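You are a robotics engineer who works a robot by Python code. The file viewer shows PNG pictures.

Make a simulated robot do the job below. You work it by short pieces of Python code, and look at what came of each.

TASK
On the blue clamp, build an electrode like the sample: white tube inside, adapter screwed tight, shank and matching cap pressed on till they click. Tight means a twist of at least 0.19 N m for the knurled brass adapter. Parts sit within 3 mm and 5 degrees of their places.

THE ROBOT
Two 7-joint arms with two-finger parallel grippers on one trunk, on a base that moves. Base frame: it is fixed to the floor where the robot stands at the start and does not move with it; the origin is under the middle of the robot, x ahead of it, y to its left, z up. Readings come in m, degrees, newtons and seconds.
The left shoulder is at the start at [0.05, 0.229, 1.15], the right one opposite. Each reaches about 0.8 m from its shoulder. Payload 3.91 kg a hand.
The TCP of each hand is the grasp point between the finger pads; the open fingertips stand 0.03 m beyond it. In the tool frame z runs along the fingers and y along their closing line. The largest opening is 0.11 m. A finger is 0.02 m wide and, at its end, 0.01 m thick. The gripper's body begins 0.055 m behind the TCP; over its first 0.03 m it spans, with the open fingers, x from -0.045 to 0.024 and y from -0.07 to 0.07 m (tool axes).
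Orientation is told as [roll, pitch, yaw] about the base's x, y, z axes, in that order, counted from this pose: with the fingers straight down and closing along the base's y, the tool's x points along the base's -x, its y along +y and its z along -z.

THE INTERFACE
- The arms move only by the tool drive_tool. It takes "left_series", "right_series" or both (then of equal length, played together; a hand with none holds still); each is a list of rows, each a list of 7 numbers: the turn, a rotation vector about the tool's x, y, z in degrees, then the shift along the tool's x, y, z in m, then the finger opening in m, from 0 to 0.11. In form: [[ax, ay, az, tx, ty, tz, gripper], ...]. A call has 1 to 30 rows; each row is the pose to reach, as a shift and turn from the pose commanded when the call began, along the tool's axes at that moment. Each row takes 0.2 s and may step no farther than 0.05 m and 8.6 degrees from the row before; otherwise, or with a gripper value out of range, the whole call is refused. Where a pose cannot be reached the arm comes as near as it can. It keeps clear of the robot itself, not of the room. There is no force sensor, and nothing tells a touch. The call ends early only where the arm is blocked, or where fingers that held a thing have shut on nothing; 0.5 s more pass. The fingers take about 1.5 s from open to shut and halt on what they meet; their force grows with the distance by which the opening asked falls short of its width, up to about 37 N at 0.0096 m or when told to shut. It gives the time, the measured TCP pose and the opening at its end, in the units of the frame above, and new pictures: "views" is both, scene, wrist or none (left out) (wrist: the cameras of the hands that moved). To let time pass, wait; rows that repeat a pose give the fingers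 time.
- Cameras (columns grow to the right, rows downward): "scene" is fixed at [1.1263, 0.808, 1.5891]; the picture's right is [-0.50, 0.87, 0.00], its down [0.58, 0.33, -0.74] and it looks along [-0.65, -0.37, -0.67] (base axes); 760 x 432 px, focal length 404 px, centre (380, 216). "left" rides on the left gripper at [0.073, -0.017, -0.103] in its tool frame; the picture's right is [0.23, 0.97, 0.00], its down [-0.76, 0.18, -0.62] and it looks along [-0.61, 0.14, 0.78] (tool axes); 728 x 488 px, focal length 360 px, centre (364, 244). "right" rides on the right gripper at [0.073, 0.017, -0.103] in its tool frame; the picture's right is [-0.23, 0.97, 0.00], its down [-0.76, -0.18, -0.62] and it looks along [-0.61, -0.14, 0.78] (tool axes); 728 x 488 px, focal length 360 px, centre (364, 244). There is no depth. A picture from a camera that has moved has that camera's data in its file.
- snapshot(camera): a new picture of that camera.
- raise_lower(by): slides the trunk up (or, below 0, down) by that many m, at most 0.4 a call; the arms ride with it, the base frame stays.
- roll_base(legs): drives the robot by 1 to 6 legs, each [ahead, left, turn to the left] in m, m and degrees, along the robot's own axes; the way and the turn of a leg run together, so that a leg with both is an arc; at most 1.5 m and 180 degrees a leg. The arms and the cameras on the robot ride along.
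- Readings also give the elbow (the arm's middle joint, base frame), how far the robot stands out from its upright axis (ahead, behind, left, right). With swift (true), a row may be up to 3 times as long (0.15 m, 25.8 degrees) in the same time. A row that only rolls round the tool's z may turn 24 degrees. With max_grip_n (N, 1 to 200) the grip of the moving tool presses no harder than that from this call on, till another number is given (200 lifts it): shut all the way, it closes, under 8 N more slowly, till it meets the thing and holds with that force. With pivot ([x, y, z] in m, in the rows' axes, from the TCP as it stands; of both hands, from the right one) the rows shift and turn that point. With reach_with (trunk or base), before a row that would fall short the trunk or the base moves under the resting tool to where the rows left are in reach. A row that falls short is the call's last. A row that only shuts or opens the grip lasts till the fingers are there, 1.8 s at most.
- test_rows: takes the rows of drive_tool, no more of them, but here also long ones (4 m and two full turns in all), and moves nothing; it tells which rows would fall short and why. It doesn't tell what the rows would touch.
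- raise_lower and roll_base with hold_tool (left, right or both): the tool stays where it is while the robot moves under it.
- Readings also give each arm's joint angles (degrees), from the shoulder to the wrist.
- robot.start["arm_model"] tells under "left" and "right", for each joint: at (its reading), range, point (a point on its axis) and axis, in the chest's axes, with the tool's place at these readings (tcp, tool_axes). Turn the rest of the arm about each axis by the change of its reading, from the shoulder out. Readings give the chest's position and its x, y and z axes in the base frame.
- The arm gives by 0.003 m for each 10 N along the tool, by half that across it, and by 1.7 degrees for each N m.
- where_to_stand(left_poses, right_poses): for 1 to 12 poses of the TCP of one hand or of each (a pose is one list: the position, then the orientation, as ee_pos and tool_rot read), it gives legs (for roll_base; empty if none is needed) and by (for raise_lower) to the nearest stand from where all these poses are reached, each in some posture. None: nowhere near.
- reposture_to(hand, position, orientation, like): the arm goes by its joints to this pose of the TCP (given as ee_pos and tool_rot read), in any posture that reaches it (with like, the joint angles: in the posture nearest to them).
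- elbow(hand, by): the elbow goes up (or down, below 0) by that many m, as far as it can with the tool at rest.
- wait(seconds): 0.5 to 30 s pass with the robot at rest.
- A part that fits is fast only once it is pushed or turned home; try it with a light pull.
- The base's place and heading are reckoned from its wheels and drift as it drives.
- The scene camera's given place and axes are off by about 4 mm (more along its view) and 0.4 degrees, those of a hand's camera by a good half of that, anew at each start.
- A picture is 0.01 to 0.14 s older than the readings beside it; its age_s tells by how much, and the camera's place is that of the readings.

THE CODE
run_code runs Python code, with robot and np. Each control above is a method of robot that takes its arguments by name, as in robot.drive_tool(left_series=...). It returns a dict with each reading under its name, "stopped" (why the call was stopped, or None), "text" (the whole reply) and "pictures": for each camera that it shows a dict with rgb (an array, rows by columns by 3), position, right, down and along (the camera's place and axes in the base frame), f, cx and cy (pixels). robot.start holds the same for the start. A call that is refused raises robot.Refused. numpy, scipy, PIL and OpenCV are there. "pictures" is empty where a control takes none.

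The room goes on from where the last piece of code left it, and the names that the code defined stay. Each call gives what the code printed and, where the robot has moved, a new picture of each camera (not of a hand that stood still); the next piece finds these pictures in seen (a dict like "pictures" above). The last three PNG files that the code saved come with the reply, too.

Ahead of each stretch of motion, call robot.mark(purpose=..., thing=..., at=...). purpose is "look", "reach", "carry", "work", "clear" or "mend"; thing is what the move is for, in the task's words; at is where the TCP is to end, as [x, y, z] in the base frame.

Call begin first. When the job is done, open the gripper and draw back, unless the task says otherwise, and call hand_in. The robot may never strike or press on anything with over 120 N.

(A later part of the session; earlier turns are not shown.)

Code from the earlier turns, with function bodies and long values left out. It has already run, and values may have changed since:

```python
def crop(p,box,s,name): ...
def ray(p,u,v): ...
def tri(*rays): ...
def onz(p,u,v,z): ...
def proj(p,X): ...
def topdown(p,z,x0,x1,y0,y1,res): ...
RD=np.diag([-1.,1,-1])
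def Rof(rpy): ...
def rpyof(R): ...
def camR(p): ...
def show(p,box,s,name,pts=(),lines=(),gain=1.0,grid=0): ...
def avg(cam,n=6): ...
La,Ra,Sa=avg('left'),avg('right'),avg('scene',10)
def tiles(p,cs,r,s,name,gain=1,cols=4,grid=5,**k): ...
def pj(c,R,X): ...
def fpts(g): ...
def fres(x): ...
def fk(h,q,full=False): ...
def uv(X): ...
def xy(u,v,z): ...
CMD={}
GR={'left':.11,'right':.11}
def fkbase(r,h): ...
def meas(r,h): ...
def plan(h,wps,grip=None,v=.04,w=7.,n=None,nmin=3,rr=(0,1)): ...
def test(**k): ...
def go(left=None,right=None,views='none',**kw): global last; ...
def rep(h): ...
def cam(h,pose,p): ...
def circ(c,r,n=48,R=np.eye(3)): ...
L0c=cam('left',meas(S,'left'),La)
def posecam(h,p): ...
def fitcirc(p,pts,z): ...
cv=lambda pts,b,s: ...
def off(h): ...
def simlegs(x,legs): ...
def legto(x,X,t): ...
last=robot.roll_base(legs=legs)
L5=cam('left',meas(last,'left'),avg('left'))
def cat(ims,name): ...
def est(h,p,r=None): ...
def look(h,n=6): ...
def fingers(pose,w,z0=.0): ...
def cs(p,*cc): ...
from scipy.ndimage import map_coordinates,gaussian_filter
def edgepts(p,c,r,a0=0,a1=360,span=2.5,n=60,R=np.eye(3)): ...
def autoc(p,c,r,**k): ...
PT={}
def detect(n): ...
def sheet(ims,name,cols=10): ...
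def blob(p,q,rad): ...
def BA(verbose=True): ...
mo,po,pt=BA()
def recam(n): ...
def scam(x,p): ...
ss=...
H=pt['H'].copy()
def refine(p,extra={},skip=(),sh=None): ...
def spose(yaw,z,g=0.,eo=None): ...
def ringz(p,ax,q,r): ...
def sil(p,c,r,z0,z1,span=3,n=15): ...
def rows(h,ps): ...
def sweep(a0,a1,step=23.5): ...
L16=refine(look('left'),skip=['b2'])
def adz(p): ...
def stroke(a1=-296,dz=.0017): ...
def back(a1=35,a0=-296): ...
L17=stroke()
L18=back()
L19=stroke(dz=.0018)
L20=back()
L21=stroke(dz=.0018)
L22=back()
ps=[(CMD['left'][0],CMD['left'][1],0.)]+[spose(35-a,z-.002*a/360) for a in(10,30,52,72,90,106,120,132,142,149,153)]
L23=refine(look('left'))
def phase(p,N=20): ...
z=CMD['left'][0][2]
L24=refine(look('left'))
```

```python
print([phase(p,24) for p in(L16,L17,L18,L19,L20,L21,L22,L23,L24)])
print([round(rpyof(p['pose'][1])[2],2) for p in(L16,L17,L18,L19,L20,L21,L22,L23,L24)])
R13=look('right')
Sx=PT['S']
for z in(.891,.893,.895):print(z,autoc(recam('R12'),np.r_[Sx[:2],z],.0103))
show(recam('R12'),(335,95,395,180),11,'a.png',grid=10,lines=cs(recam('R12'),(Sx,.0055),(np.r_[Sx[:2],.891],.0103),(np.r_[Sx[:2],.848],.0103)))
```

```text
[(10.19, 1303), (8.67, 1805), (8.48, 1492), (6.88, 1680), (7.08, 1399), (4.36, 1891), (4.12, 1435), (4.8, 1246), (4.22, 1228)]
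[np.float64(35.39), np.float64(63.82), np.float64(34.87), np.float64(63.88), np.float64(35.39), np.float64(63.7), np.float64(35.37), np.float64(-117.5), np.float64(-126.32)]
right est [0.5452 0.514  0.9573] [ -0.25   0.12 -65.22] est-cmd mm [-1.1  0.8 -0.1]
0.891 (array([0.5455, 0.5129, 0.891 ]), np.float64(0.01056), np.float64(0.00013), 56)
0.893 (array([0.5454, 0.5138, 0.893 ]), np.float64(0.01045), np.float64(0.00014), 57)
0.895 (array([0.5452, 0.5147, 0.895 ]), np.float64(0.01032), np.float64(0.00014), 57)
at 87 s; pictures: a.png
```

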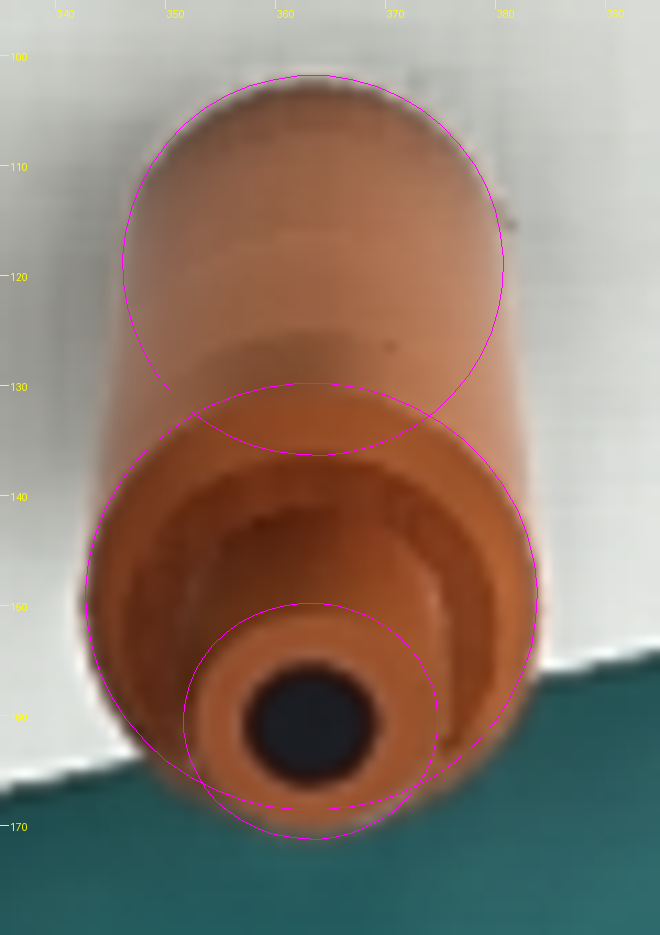

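```python
c,Rc_=CMD['left']
gl=GR['left'];GR['left']=.055
pl=[(c,Rc_,.055)]+plan('left',[c+[0,0,.07],c+[0,0,.13],(np.array([.90,.90,1.07]),Rof([0,-38,-135]))],grip=.11,rr=(.3,1),v=.035);GR['left']=gl
oR=po['R12'][0]-CMD['right'][0];print(oR)
tg=np.r_[Sx[:2],.898]-np.array([-.0008,.0003,0])
pr=plan('right',[(tg,None)],grip=.036,n=6)
pr=[(CMD['right'][0],CMD['right'][1],GR['right'])]*(len(pl)-len(pr))+pr
print(np.array([np.r_[p[0],rpyof(p[1]),p[2]] for p in pl]))
rt=robot.test_rows(left_series=rows('left',pl),right_series=rows('right',pr))['text'];print(rt)
if rt.startswith('every'):
    robot.mark(purpose='reach',thing='shank',at=[.5454,.5136,.898])
    r=go(left=pl,right=pr)
    R14=look('right');L25=refine(look('left'))
    RT=cam('right',(np.zeros(3),RD),R14);t,R=R14['pose']
    print(autoc(R14,Sx,.0028,span=2),autoc(R14,PT['th'],.0055,span=2))
    cat([show(R14,(320,130,405,265),6,None,grid=10,lines=cs(R14,(np.r_[t[:2],Sx[2]],.0028))),show(L25,(320,90,420,260),5,None,grid=10,gain=1.3)],'a.png')
```

```text
[-0.0009  0.0001  0.0004]
[[   0.7514    0.7374    0.9525    0.        0.     -127.        0.055 ]
 [   0.7514    0.7374    0.9594    0.        0.     -127.        0.0566]
 [   0.7514    0.7374    0.9798    0.        0.     -127.        0.0614]
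 [   0.7514    0.7374    1.0139    0.        0.     -127.        0.0694]
 [   0.7514    0.7374    1.0479    0.        0.     -127.        0.0775]
 [   0.767     0.7545    1.0675   -0.3162   -5.1968 -128.0411    0.0855]
 [   0.7898    0.7794    1.0721   -0.5556  -10.851  -129.1551    0.0935]
 [   0.8127    0.8045    1.0735   -0.6863  -16.5087 -130.2716    0.1015]
 [   0.8357    0.8297    1.0736   -0.7028  -22.1678 -131.4135    0.1095]
 [   0.8587    0.8548    1.0728   -0.5927  -27.826  -132.6075    0.11  ]
 [   0.8816    0.8799    1.0714   -0.3349  -33.4808 -133.8866    0.11  ]
 [   0.8954    0.895     1.0704   -0.0959  -36.8707 -134.7124    0.11  ]
 [   0.9       0.9       1.07      0.      -38.     -135.        0.11  ]]
every row is in reach
left t 90.3 cmd [0.9  0.9  1.07] [   0.  -38. -135.] meas [0.901, 0.8995, 1.0695] [0.0, -38.2, -134.7] w 0.1101 
   fk [0.9014 0.8998 1.0682] [   0.04  -38.19 -134.95] q [-38.2, 71.7, 63.2, 119.3, 118.9, -92.7, -47.0] chest [0.433, 1.0277, 1.1493]
right t 90.3 cmd [0.5462 0.5133 0.898 ] [  0.   0. -65.] meas [0.5439, 0.5135, 0.899] [-0.1, 0.3, -65.2] w 0.0355 
   fk [0.5443 0.5135 0.8974] [ -0.22   0.14 -65.19] q [88.5, 26.5, -99.1, 83.3, -90.2, 80.4, -123.2] chest [0.433, 1.0277, 1.1493]
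right est [0.5442 0.5128 0.8975] [ -0.22   0.2  -65.22] est-cmd mm [-1.9 -0.5 -0.5]
left est [0.9012 0.8994 1.0696] [  -0.07  -38.2  -134.8 ] est-cmd mm [ 1.2 -0.6 -0.4]
refined [0.901  0.8993 1.0682] [  -0.05  -38.19 -134.87] ['b1', 'r0'] [ 0.5 -0.7 -0.5  0.3] -cmd [ 1.  -0.7 -1.8]
(array([0.5452, 0.5139, 0.9033]), np.float64(0.0029), np.float64(7e-05), 58) (array([0.6052, 0.5402, 0.848 ]), np.float64(0.0053), np.float64(0.00024), 43)
at 90 s; pictures: scene, right, left, a.png
```

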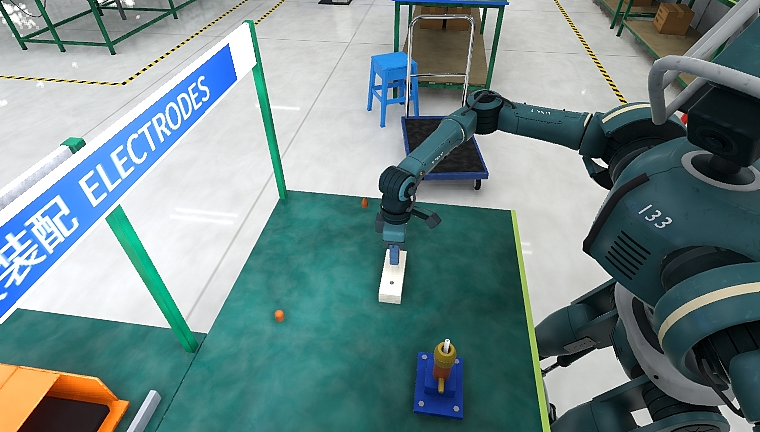

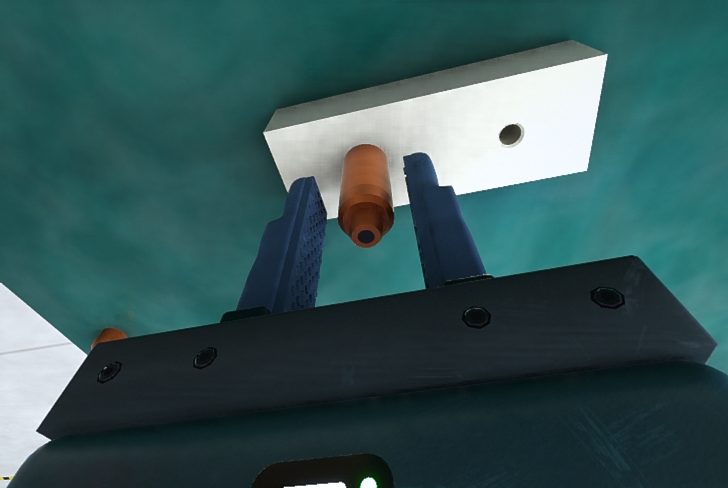

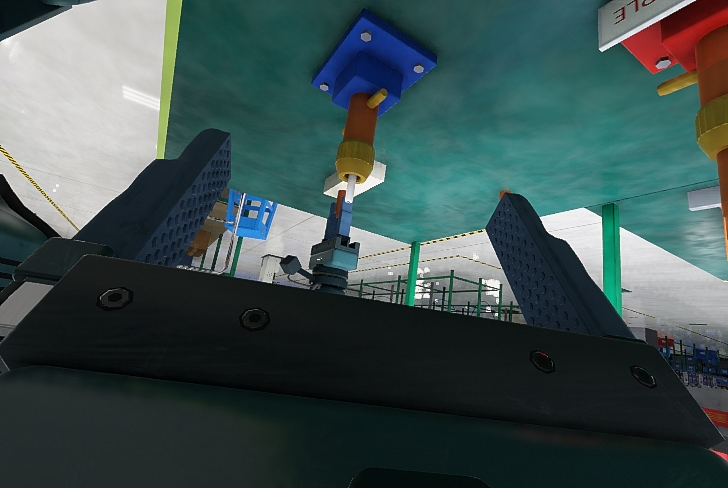

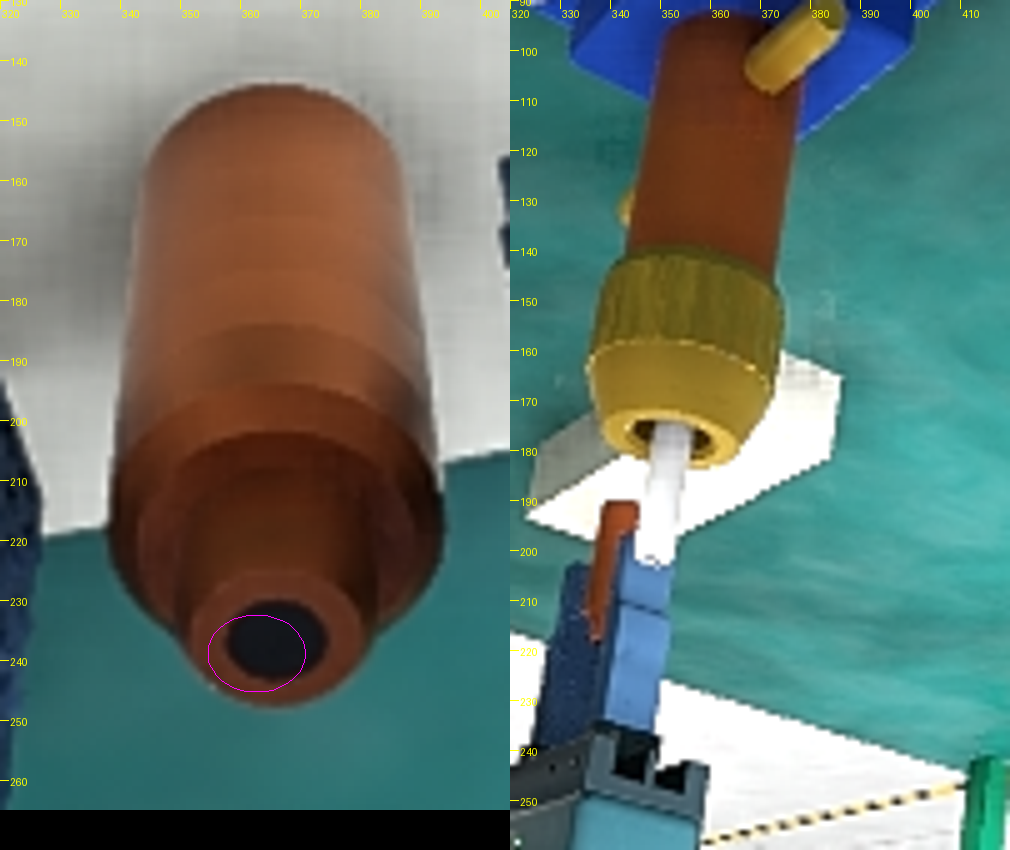

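```python
c=CMD['right'][0]+[.001,.001,0];Rc=CMD['right'][1]
r=go(right=[(c,Rc,.028),(c,Rc,0.)],max_grip_n=200)
R15=look('right')
tg=np.array([.7524,.7376,1.059])
ps=plan('right',[c+[0,0,.06],c+[0,0,.175],tg+[0,0,.028],(tg,None)],v=.035)
print(np.array([p[0] for p in ps]))
if .015<last['right_width']<.022:
    robot.mark(purpose='carry',thing='shank',at=[.752,.738,1.003])
    r=go(right=ps)
    R16=refine(look('right'));L26=refine(look('left'))
    cat([show(R16,(320,85,405,255),5,None,grid=10),show(L26,(315,160,385,280),8,None,grid=10,gain=1.3)],'a.png')
```

```text
right t 90.9 cmd [0.5472 0.5143 0.898 ] [  0.   0. -65.] meas [0.546, 0.5156, 0.8976] [-0.1, 0.2, -65.2] w 0.0208 
   fk [0.5461 0.5155 0.8973] [ -0.11   0.12 -65.1 ] q [88.5, 26.3, -99.1, 83.5, -90.2, 80.3, -122.9] chest [0.4329, 1.0275, 1.1493]
right est [0.5455 0.5151 0.897 ] [ -0.16   0.16 -65.16] est-cmd mm [-1.7  0.9 -1. ]
[[0.5472 0.5143 0.9047]
 [0.5472 0.5143 0.9248]
 [0.5472 0.5143 0.9583]
 [0.5472 0.5143 0.9918]
 [0.5479 0.5151 1.0252]
 [0.5613 0.5297 1.0512]
 [0.5818 0.552  1.0653]
 [0.6038 0.5759 1.0731]
 [0.6263 0.6004 1.0775]
 [0.6489 0.6249 1.0799]
 [0.6715 0.6496 1.0811]
 [0.6942 0.6742 1.0813]
 [0.7168 0.6989 1.0798]
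 [0.7391 0.7232 1.0746]
 [0.7509 0.736  1.0652]
 [0.7524 0.7376 1.059 ]]
right t 94.7 cmd [0.7524 0.7376 1.059 ] [  0.   0. -65.] meas [0.7512, 0.7381, 1.0578] [0.0, 0.3, -65.2] w 0.0206 
   fk [0.7508 0.7368 1.0584] [ -0.16   0.2  -65.28] q [105.2, -15.9, -89.1, 64.8, -75.2, 93.4, -98.8] chest [0.4331, 1.027, 1.1494]
right est [0.7509 0.7372 1.0577] [ -0.17   0.25 -65.23] est-cmd mm [-1.5 -0.4 -1.3]
refined [0.751  0.7366 1.0586] [ -0.16   0.22 -65.24] ['b0', 'b2', 'b3', 'r0'] [-0.1  0.   0.   0.5 -0.  -0.5  0.2  0.4] -cmd [-1.4 -1.  -0.4]
left est [0.9013 0.8994 1.0692] [  -0.16  -37.98 -134.79] est-cmd mm [ 1.3 -0.6 -0.8]
refined [0.9009 0.8988 1.0687] [  -0.14  -37.99 -134.85] ['b1', 'r0'] [ 0.6 -0.4 -0.5  0.2] -cmd [ 0.9 -1.2 -1.3]
at 95 s; pictures: scene, right, a.png
```

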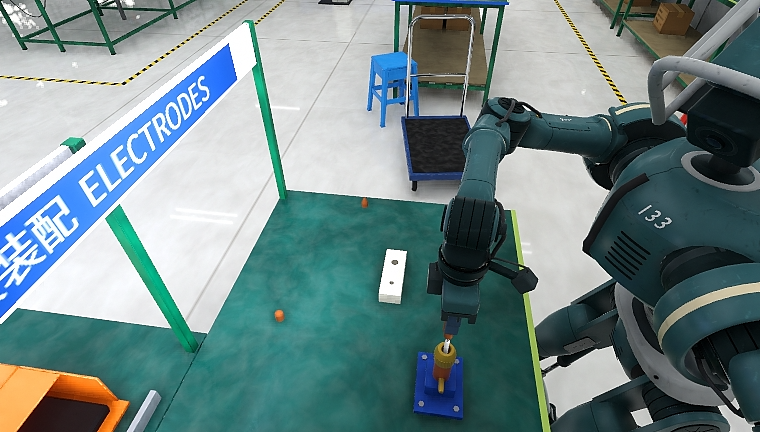

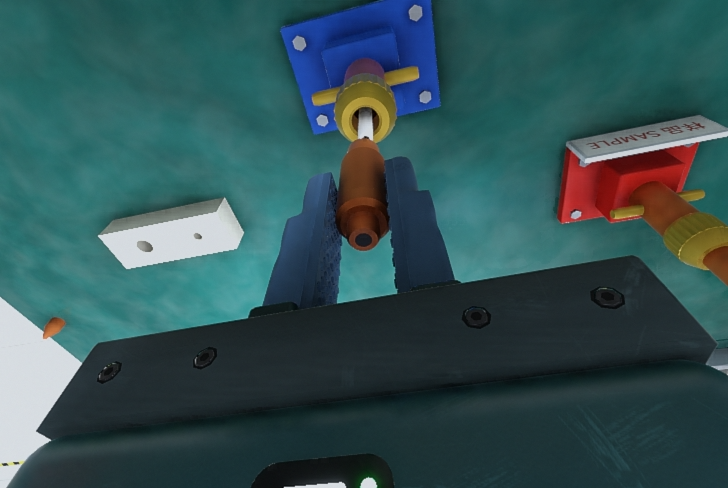

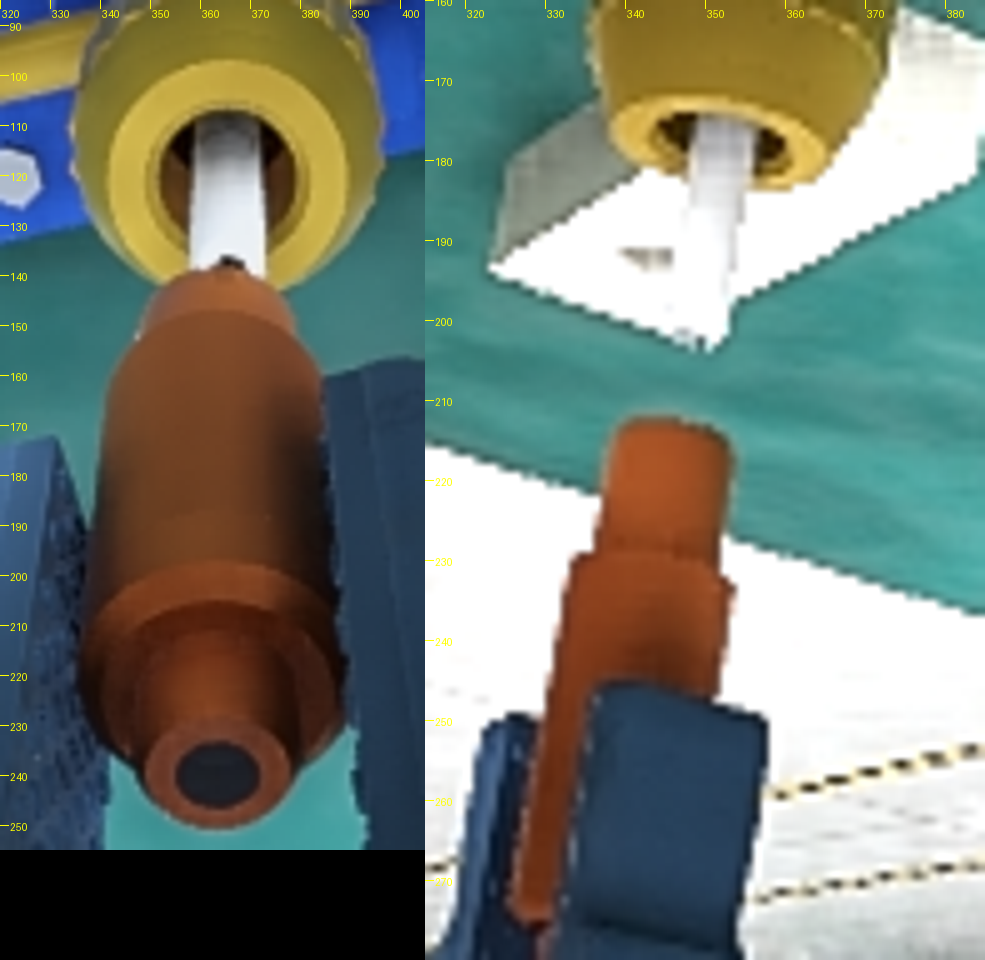

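```python
def lat(p,c):
    d=np.r_[c[:2]-p['position'][:2],0];d/=np.linalg.norm(d);nn=np.array([-d[1],d[0],0]);return (nn*np.sign(nn@p['right']))[:2]
t,R=R16['pose']
a=dict(L_spig=sil(L26,H,.008,.996,1.006),L_body=sil(L26,H,.0104,1.012,1.022),L_holder=sil(L26,H,.016,.895,.912),L_ad=sil(L26,H,.0187,.925,.938),
 R_body=sil(R16,t,.0104,1.012,1.018),R_tube=sil(R16,H,.004,.955,.972))
print(a,lat(L26,H),lat(R16,H))
print('ad top R',autoc(R16,np.r_[H[:2],.9536],.014,a0=10,a1=250),'L',autoc(L26,np.r_[H[:2],.9536],.014,a0=-60,a1=150))
print('spigot R',[autoc(R16,np.r_[t[:2],z],.0075,a0=60,a1=200) for z in(.992,.994)])
print('body R',autoc(R16,np.r_[t[:2],t[2]-.048],.0104,a0=60,a1=200))
print('tip R',autoc(R16,np.r_[t[:2],t[2]+.006],.0029))
print('z',ringz(L26,t[:2],(345.5,212),.0075),ringz(L26,t[:2],(343,228.8),.0104),'adapter top',ringz(L26,H[:2],(352.5,172),.014))
print('tube top L',proj(L26,PT['TT']),proj(L25,PT['TT']),sil(L25,H,.004,.975,.978))
```

```text
{'L_spig': (np.float64(-0.2), np.float64(7.61)), 'L_body': (np.float64(-0.15), np.float64(10.16)), 'L_holder': (np.float64(-0.52), np.float64(15.79)), 'L_ad': (np.float64(-0.25), np.float64(19.26)), 'R_body': (np.float64(-0.28), np.float64(9.86)), 'R_tube': (np.float64(0.03), np.float64(4.19))} [ 0.7613 -0.6484] [0.9782 0.2077]
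ad top R (array([0.7521, 0.7375, 0.9536]), np.float64(0.01418), np.float64(0.00026), 56) L (array([0.7522, 0.7381, 0.9536]), np.float64(0.01334), np.float64(0.00189), 59)
spigot R [(array([0.7512, 0.7356, 0.992 ]), np.float64(0.00781), np.float64(0.00029), 54), (array([0.751 , 0.7367, 0.994 ]), np.float64(0.00756), np.float64(0.00032), 55)]
body R (array([0.7513, 0.7364, 1.0106]), np.float64(0.01041), np.float64(9e-05), 55)
tip R (array([0.7513, 0.7364, 1.0646]), np.float64(0.00294), np.float64(7e-05), 58)
z 0.9918 1.0098 adapter top 0.9528
tube top L [348.81   202.6012] [348.8833 202.3927] (np.float64(0.05), np.float64(4.05))
at 95 s; pictures: none, as the robot has not moved
```

```python
c=CMD['right'][0];d=np.array([.0008,.0011,0])
r=go(right=[(c+d+[0,0,-z],Rc,0.) for z in(.002,.006,.010,.014,.019,.024,.027)])
R17=refine(look('right'));L27=refine(look('left'))
t,R=R17['pose']
print(dict(L_spig=sil(L27,H,.0076,.969,.979),L_holder=sil(L27,H,.016,.895,.912),L_ad=sil(L27,H,.0187,.925,.938)))
print('ad top R',autoc(R17,np.r_[H[:2],.9536],.014,a0=40,a1=220),'body R',autoc(R17,np.r_[t[:2],t[2]-.048],.0104,a0=60,a1=200),'tip',autoc(R17,np.r_[t[:2],t[2]+.006],.0029))
cat([show(R17,(320,85,405,255),5,None,grid=10),show(L27,(315,150,385,260),8,None,grid=10,gain=1.1)],'a.png')
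```

```text
right t 96.4 cmd [0.7532 0.7387 1.032 ] [  0.   0. -65.] meas [0.7534, 0.7382, 1.031] [-0.1, 0.2, -65.2] w 0.0206 
   fk [0.7527 0.7391 1.0306] [ -0.16   0.16 -65.17] q [102.6, -16.1, -91.2, 66.1, -76.9, 90.8, -98.0] chest [0.4331, 1.027, 1.1494]
right est [0.7522 0.739  1.0303] [ -0.19   0.21 -65.18] est-cmd mm [-1.   0.3 -1.7]
refined [0.7525 0.7384 1.0306] [ -0.17   0.19 -65.2 ] ['b0', 'b1', 'b2', 'b3', 'r0'] [ 0.2  0.2  0.  -0.1  0.1  0.1 -0.4 -0.3  0.   0.2] -cmd [-0.7 -0.3 -1.4]
left est [0.9013 0.8994 1.0692] [  -0.16  -37.98 -134.79] est-cmd mm [ 1.3 -0.6 -0.8]
refined [0.9009 0.8988 1.0687] [  -0.15  -37.99 -134.84] ['b1', 'r0'] [ 0.6 -0.3 -0.5  0.2] -cmd [ 0.9 -1.2 -1.3]
{'L_spig': (np.float64(-0.1), np.float64(7.7)), 'L_holder': (np.float64(-0.47), np.float64(15.84)), 'L_ad': (np.float64(-0.25), np.float64(19.26))}
ad top R (array([0.752 , 0.7377, 0.9536]), np.float64(0.01398), np.float64(8e-05), 52) body R (array([0.7527, 0.7382, 0.9826]), np.float64(0.01044), np.float64(9e-05), 54) tip (array([0.7528, 0.7382, 1.0366]), np.float64(0.00293), np.float64(7e-05), 58)
at 96 s; pictures: scene, right, a.png
```

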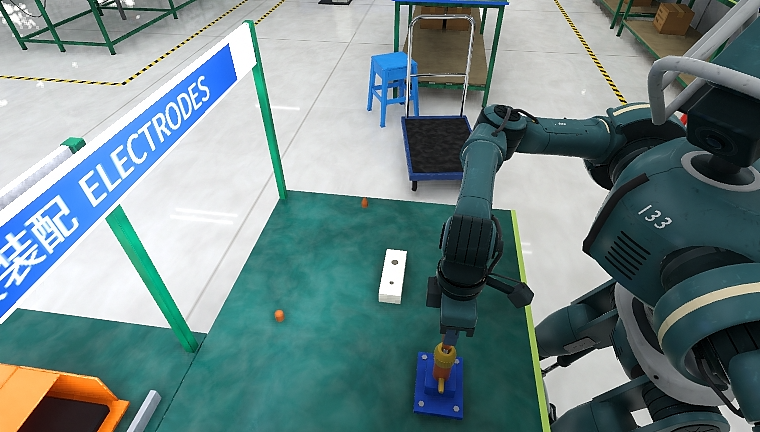

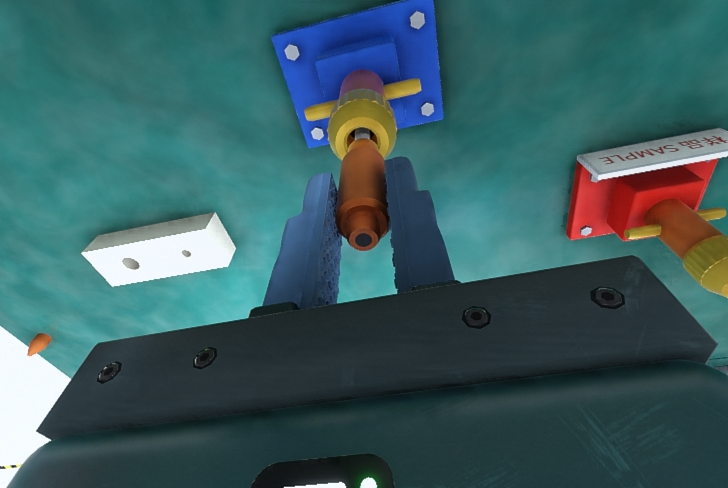

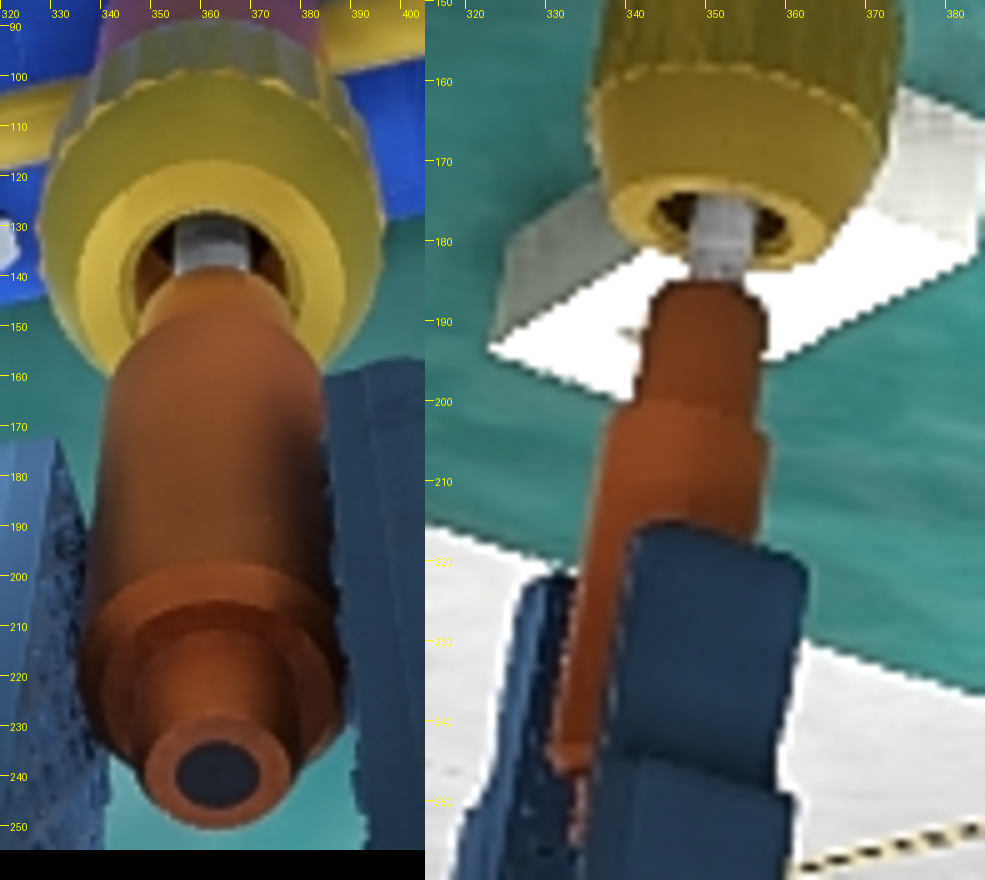

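```python
c=CMD['right'][0]+[-.0005,-.0003,0]
robot.mark(purpose='work',thing='shank',at=[.752,.738,1.002])
r=go(right=[(np.r_[c[:2],z],Rc,0.) for z in(1.028,1.023,1.018,1.012,1.007,1.002,.998,.995,.9925)])
R18=refine(look('right'));L28=refine(look('left'))
t,R=R18['pose']
print('tip',autoc(R18,np.r_[t[:2],t[2]+.006],.0029))
cat([show(R18,(320,85,405,255),5,None,grid=10),show(L28,(325,150,385,235),11,None,grid=10,gain=1.2),show(L5,(515,110,575,195),11,None,grid=10,gain=1.2).crop((150,0,550,935))],'a.png')
```

```text
right t 98.4 cmd [0.7527 0.7384 0.9925] [  0.   0. -65.] meas [0.7518, 0.7393, 1.0024] [0.0, 0.2, -65.2] w 0.0206 
   fk [0.7515 0.7394 1.0022] [ -0.08   0.1  -65.2 ] q [100.4, -16.0, -94.4, 67.2, -77.8, 87.4, -97.6] chest [0.4316, 1.0281, 1.1503]
right est [0.7516 0.7384 1.0017] [ -0.06   0.14 -65.24] est-cmd mm [-1.1  0.   9.2]
refined [0.7516 0.7382 1.0021] [ -0.05   0.12 -65.26] ['b0', 'b1', 'b2', 'b3', 'r0'] [ 0.   0.   0.   0.2  0.1  0.4 -0.4 -0.9  0.2  0.2] -cmd [-1.1 -0.2  9.6]
left est [0.8995 0.8998 1.0696] [  -0.05  -37.97 -134.92] est-cmd mm [-0.5 -0.2 -0.4]
refined [0.8997 0.8993 1.0691] [  -0.02  -37.96 -134.94] ['b1', 'r0'] [ 0.6 -0.2 -0.3  0.1] -cmd [-0.3 -0.7 -0.9]
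tip (array([0.7519, 0.7379, 1.0081]), np.float64(0.00292), np.float64(6e-05), 57)
at 98 s; pictures: scene, right, a.png
```

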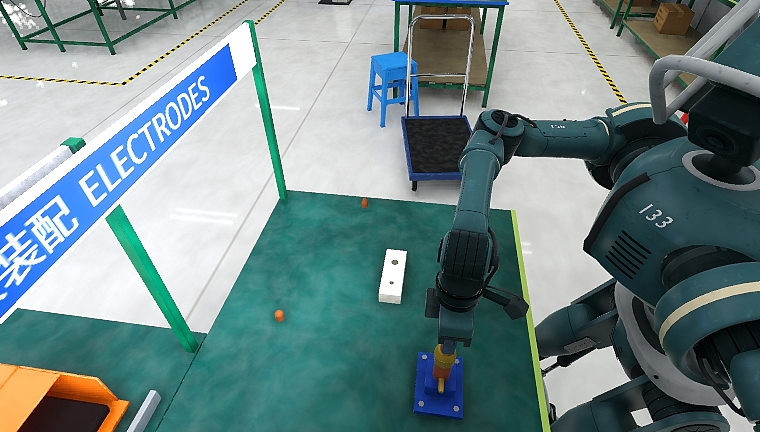

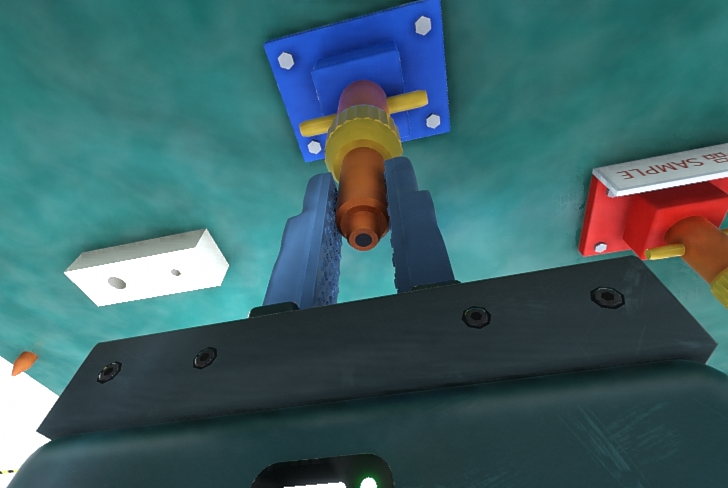

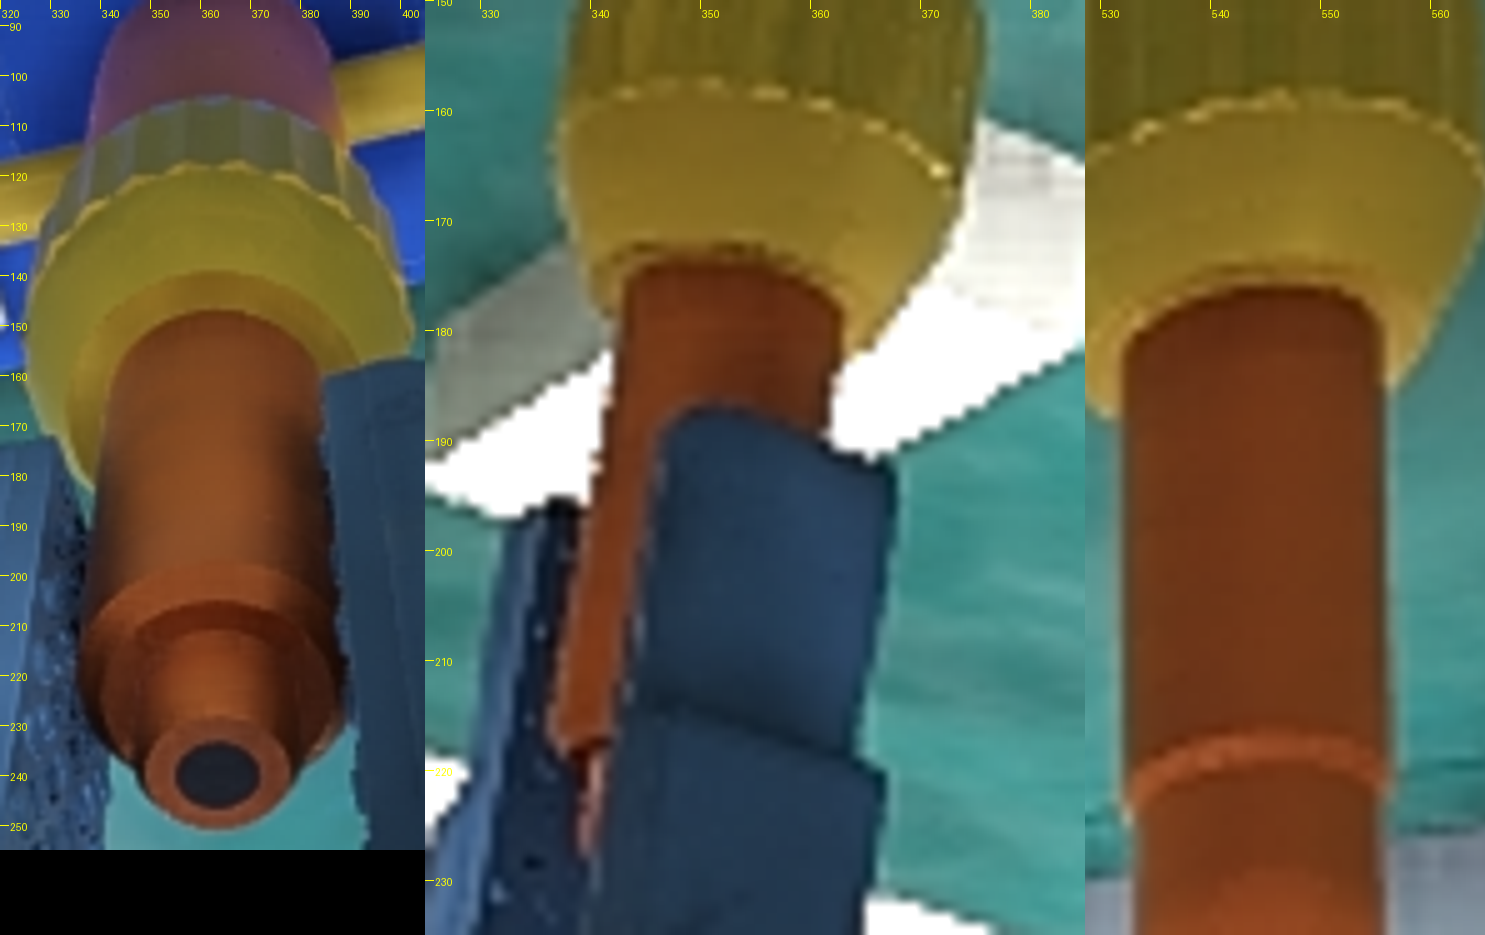

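```python
robot.mark(purpose='work',thing='shank',at=[.752,.738,1.003])
r=go(right=[(np.r_[c[:2],z],Rc,0.) for z in(.997,1.002,1.0045,1.0055)])
R19=refine(look('right'));L29=refine(look('left'))
cat([show(R18,(320,95,405,185),7,None,grid=10),show(R19,(320,95,405,185),7,None,grid=10)],'a.png')
cat([show(L28,(325,150,385,205),11,None,grid=10,gain=1.2),show(L29,(325,150,385,205),11,None,grid=10,gain=1.2)],'b.png')
```

```text
right t 99.3 cmd [0.7527 0.7384 1.0055] [  0.   0. -65.] meas [0.7519, 0.7392, 1.0024] [0.0, 0.3, -65.2] w 0.0206 
   fk [0.7522 0.7379 1.003 ] [ -0.07   0.15 -65.19] q [100.6, -15.8, -94.3, 67.6, -77.7, 87.4, -97.4] chest [0.4333, 1.026, 1.1504]
right est [0.7517 0.7383 1.0017] [ -0.06   0.21 -65.22] est-cmd mm [-1.  -0.1 -3.8]
refined [0.7516 0.7381 1.0021] [ -0.05   0.2  -65.24] ['b0', 'b1', 'b2', 'b3', 'r0'] [-0.2  0.1 -0.   0.3  0.2  0.1 -0.2 -0.8  0.1  0.3] -cmd [-1.1 -0.3 -3.4]
left est [0.9011 0.8993 1.0684] [  -0.15  -38.01 -134.79] est-cmd mm [ 1.1 -0.7 -1.6]
refined [0.9005 0.8988 1.0682] [  -0.14  -38.03 -134.83] ['b1', 'r0'] [ 0.3 -0.2 -0.4  0.2] -cmd [ 0.5 -1.2 -1.8]
at 99 s; pictures: scene, a.png, b.png
```

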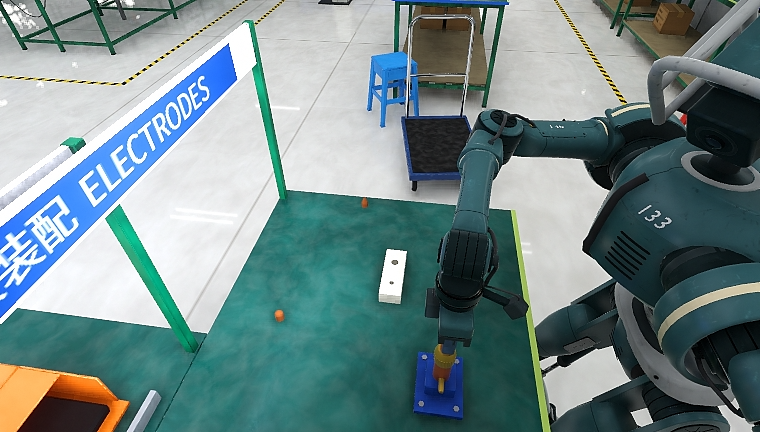

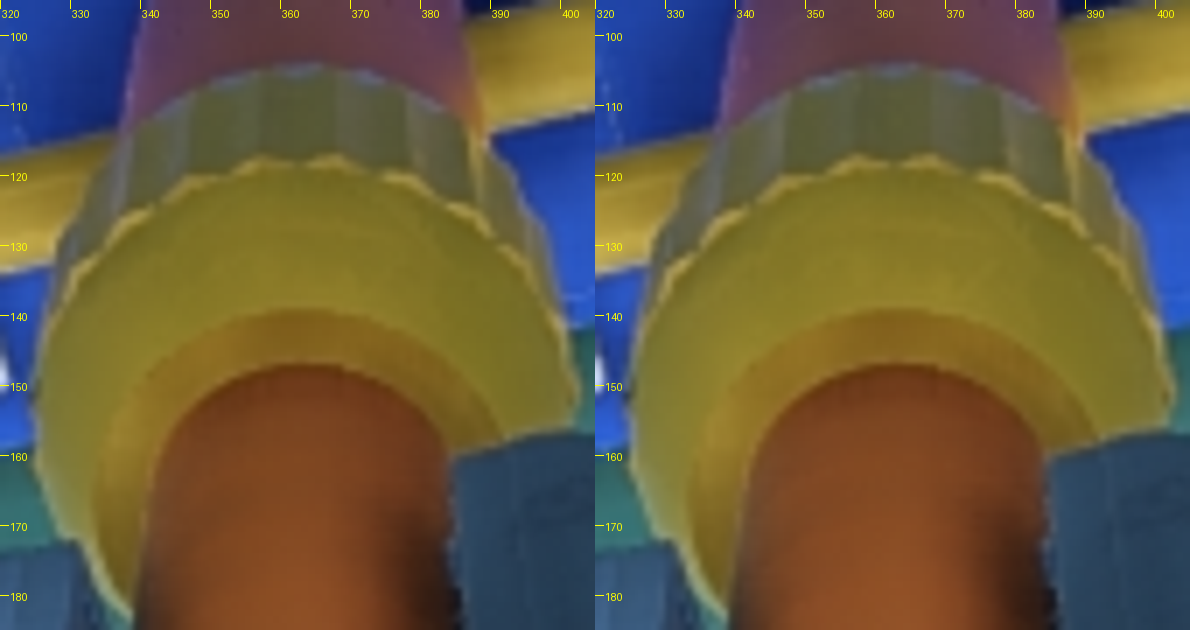

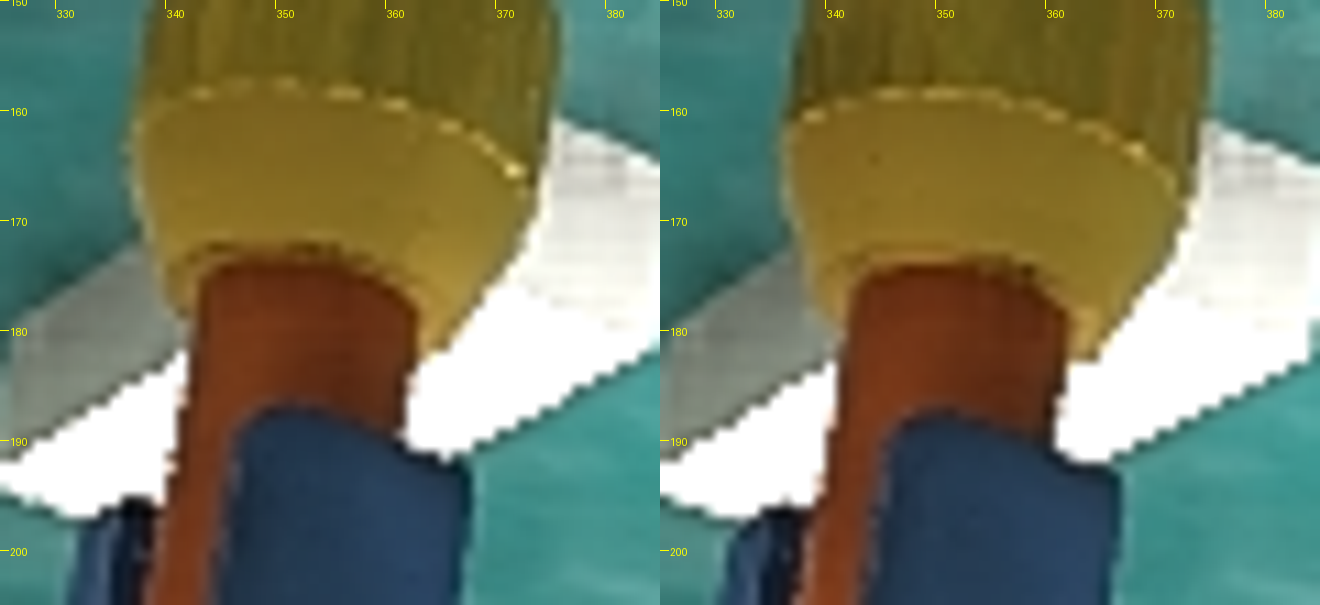

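```python
CA=np.array([.3769,.3094,.847])
c,Rc=CMD['right']
for pit in(0,-6,-10):
    Rk=Rof([0,pit,-80])
    test(right=[(c+[0,0,.05],Rc,.04),(np.r_[CA[:2],.99],Rk,.04),(np.r_[CA[:2],.90],Rk,.04),(np.r_[CA[:2],.85],Rk,.04),(np.r_[CA[:2]+[.001,-.005],.848],Rk,.04)])
ims=[]
for p in(recam('R6'),recam('R7'),recam('R12'),R19,cam('left',L0c['pose'],L0c)):
    q=proj(p,CA-[0,0,.013]) if p['h']=='right' else (258,74)
    ims.append(show(p,(q[0]-25,q[1]-25,q[0]+25,q[1]+25),6,None,grid=10,gain=1.3,lines=cs(p,(CA,.0025),(CA-[0,0,.029],.009))))
cat(ims,'a.png')
```

```text
every row is in reach
every row is in reach
every row is in reach
at 99 s; pictures: scene, a.png
```

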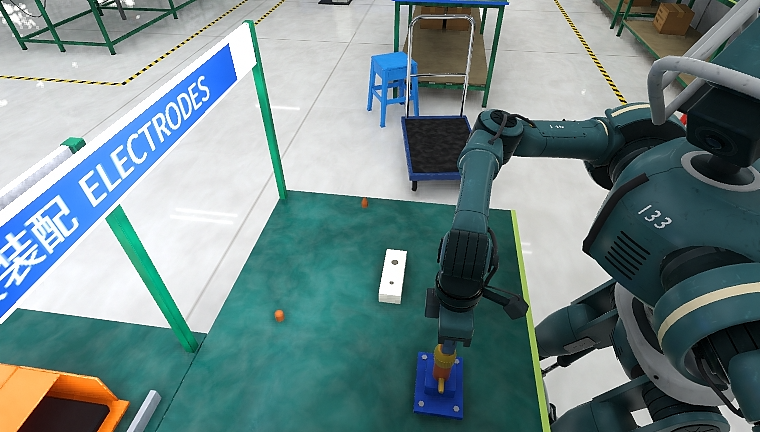

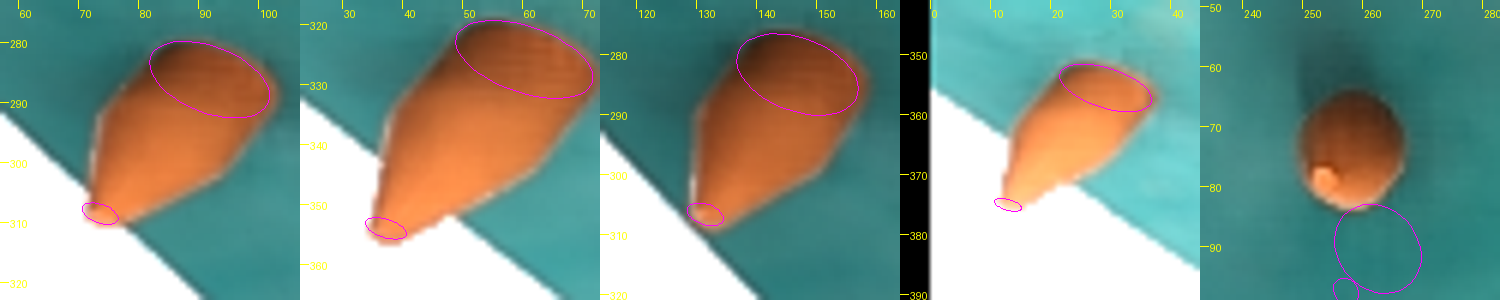

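```python
Rk=Rof([0,0,-85]);c0=c.copy()
robot.mark(purpose='reach',thing='matching cap',at=[.377,.309,.851])
c1=np.r_[c[:2],1.0035]
CMD['right']=(c1,Rc);GR['right']=.04
ps=plan('right',[c1+[0,0,.04],c1+[0,0,.085],np.r_[CA[:2],1.03],(np.r_[CA[:2]+[.001,.0003],.896],Rk)],grip=.04,v=.042,rr=(.12,.85))
CMD['right']=(c0,Rc);GR['right']=0.
ps=[(c1,Rc,0.),(c1,Rc,.04)]+ps
print(np.array([p[0] for p in ps]));test(right=ps)
r=go(right=ps)
R20=look('right');L30=refine(look('left'))
cat([show(R20,(335,110,395,175),12,None,grid=10,gain=1.2,lines=cs(R20,(CA,.0025),(CA-[0,0,.029],.0095))),show(L30,(320,150,385,240),9,None,grid=10,gain=1.2)],'a.png')
```

```text
[[0.7527 0.7384 1.0035]
 [0.7527 0.7384 1.0035]
 [0.7527 0.7384 1.0116]
 [0.7527 0.7384 1.0357]
 [0.7479 0.7329 1.0719]
 [0.7215 0.7028 1.0757]
 [0.6949 0.6725 1.075 ]
 [0.6684 0.6422 1.0729]
 [0.6419 0.612  1.07  ]
 [0.6155 0.5818 1.0667]
 [0.589  0.5516 1.0629]
 [0.5626 0.5214 1.0589]
 [0.5363 0.4913 1.054 ]
 [0.5101 0.4614 1.0474]
 [0.4842 0.4318 1.0387]
 [0.4588 0.4028 1.0272]
 [0.4342 0.3747 1.0119]
 [0.4115 0.3486 0.9914]
 [0.3925 0.3268 0.9635]
 [0.3806 0.313  0.9278]
 [0.378  0.3099 0.9041]
 [0.3779 0.3097 0.896 ]]
every row is in reach
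right t 104.5 cmd [0.3779 0.3097 0.896 ] [  0.   0. -85.] meas [0.3775, 0.312, 0.8949] [-0.3, -0.1, -84.9] w 0.0404 
   fk [0.3764 0.3105 0.8951] [ -0.34   0.05 -84.87] q [85.3, 29.1, -95.9, 35.5, -86.0, 82.1, -154.1] chest [0.4332, 1.0262, 1.1507]
right est [0.3768 0.3113 0.8944] [ -0.36   0.   -84.83] est-cmd mm [-1.1  1.6 -1.6]
left est [0.9011 0.8995 1.0683] [  -0.16  -38.04 -134.8 ] est-cmd mm [ 1.1 -0.5 -1.7]
refined [0.9006 0.8989 1.0681] [  -0.14  -38.05 -134.85] ['b1', 'r0'] [ 0.4 -0.3 -0.4  0.3] -cmd [ 0.6 -1.1 -1.9]
at 105 s; pictures: scene, right, a.png
```

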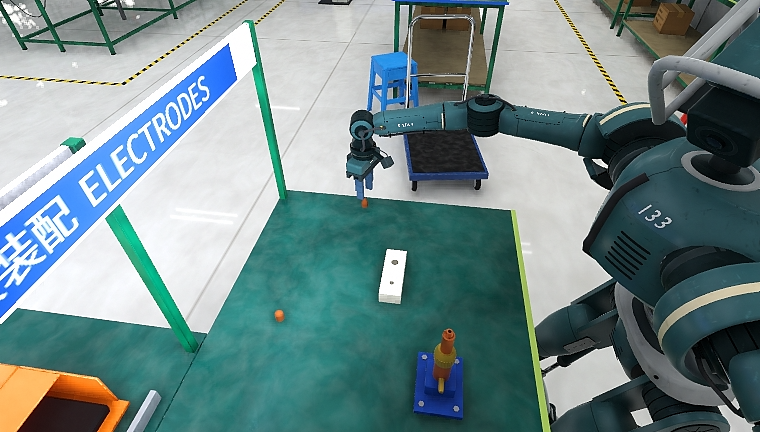

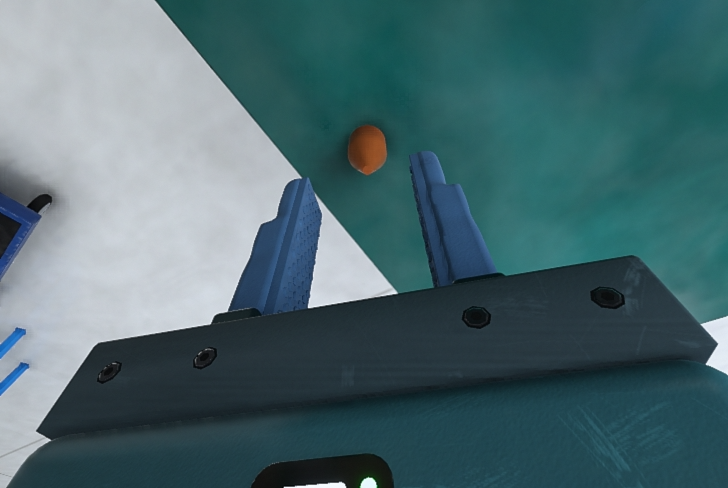

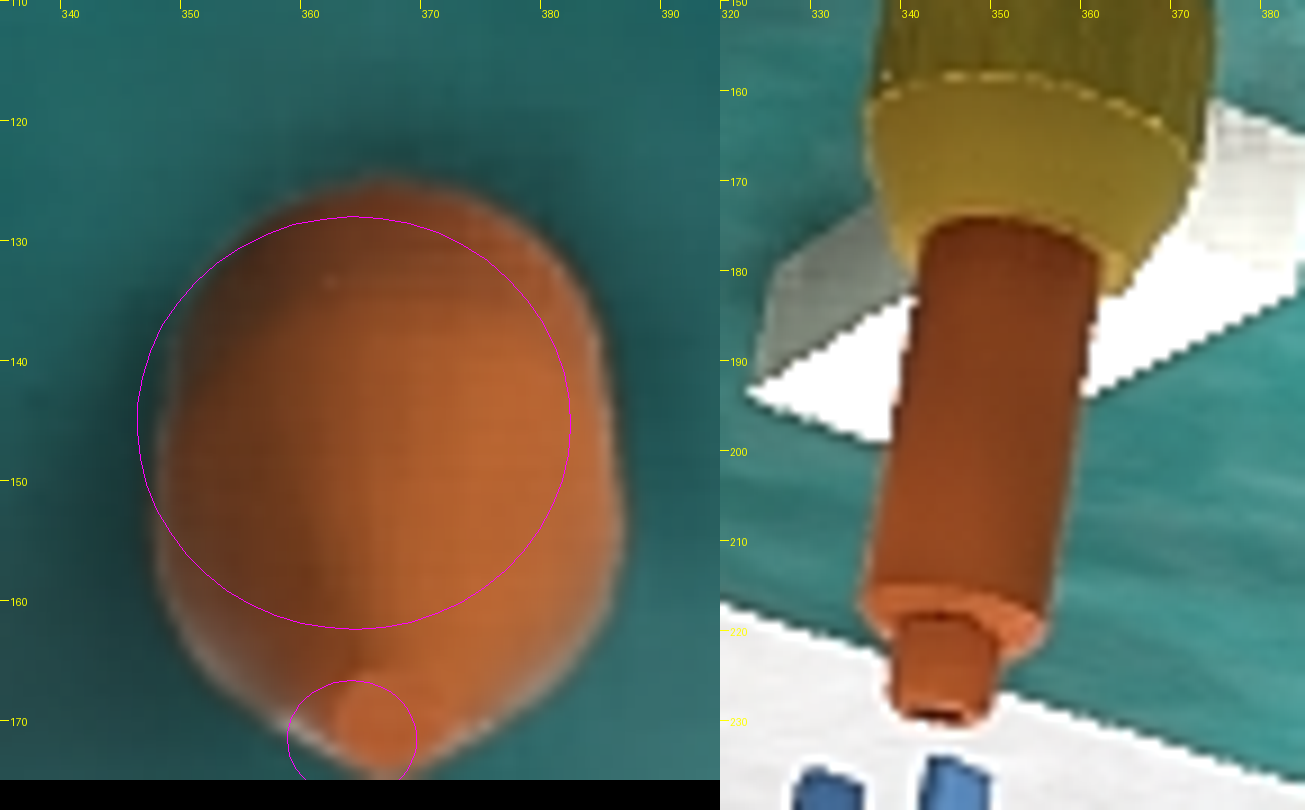

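```python
CA2,e=tri(ray(R20,367.2,170.2),ray(R20,367.2,170.2),ray(R20,367.2,170.2),ray(recam('R7'),37.3,354.7),ray(recam('R12'),132.2,307.4),ray(recam('R6'),74,309),ray(recam('L6'),200.7,189.5),ray(scam(ss.x,Sa),364.6,198))
print(CA2,np.round(e,4))
CA2=onz(R20,367.2,170.2,CA2[2]);print(CA2,sil(R20,CA2,.0094,.821,.828))
print([autoc(R20,np.r_[CA2[:2],z],.0094,a0=5,a1=160) for z in(.817,.819,.821)])
print('shank: shoulder',ringz(L30,H[:2],(346,215),.0104),'neck',ringz(L30,H[:2],(345.5,218),.0058),'top',ringz(L30,H[:2],(344,229.4),0),'adapter top',ringz(L30,H[:2],(352.5,172.2),.014))
for n in('R6','R7','R12'):
    p=recam(n);q=dict(R6=(408.5,47),R7=(419,66),R12=(526,22.5))[n];print(n,[onz(p,*q,z) for z in(.818,.82)])
cat([show(recam('R6'),(395,35,425,65),10,None,grid=10),show(recam('R7'),(405,55,435,85),10,None,grid=10),show(recam('R12'),(515,10,545,40),10,None,grid=10),show(R14,(560,28,590,58),10,None,grid=10),show(R19,(192,217,222,247),10,None,grid=10)],'a.png')
```

```text
[0.3783 0.3107 0.8479] [0.0002 0.0002 0.0002 0.0004 0.0005 0.0004 0.0006 0.0011]
[0.3784 0.3104 0.8479] (np.float64(-0.0), np.float64(9.75))
[(array([0.3786, 0.3103, 0.817 ]), np.float64(0.00952), np.float64(9e-05), 58), (array([0.3787, 0.3111, 0.819 ]), np.float64(0.00942), np.float64(8e-05), 58), (array([0.3788, 0.312 , 0.821 ]), np.float64(0.0093), np.float64(8e-05), 58)]
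shank: shoulder 0.9959 neck 0.9975 top 1.0074 adapter top 0.9528
R6 [array([0.6272, 0.5774, 0.818 ]), array([0.6269, 0.5777, 0.82  ])]
R7 [array([0.6271, 0.5775, 0.818 ]), array([0.6267, 0.5779, 0.82  ])]
R12 [array([0.6287, 0.5773, 0.818 ]), array([0.6279, 0.5774, 0.82  ])]
at 105 s; pictures: a.png
```

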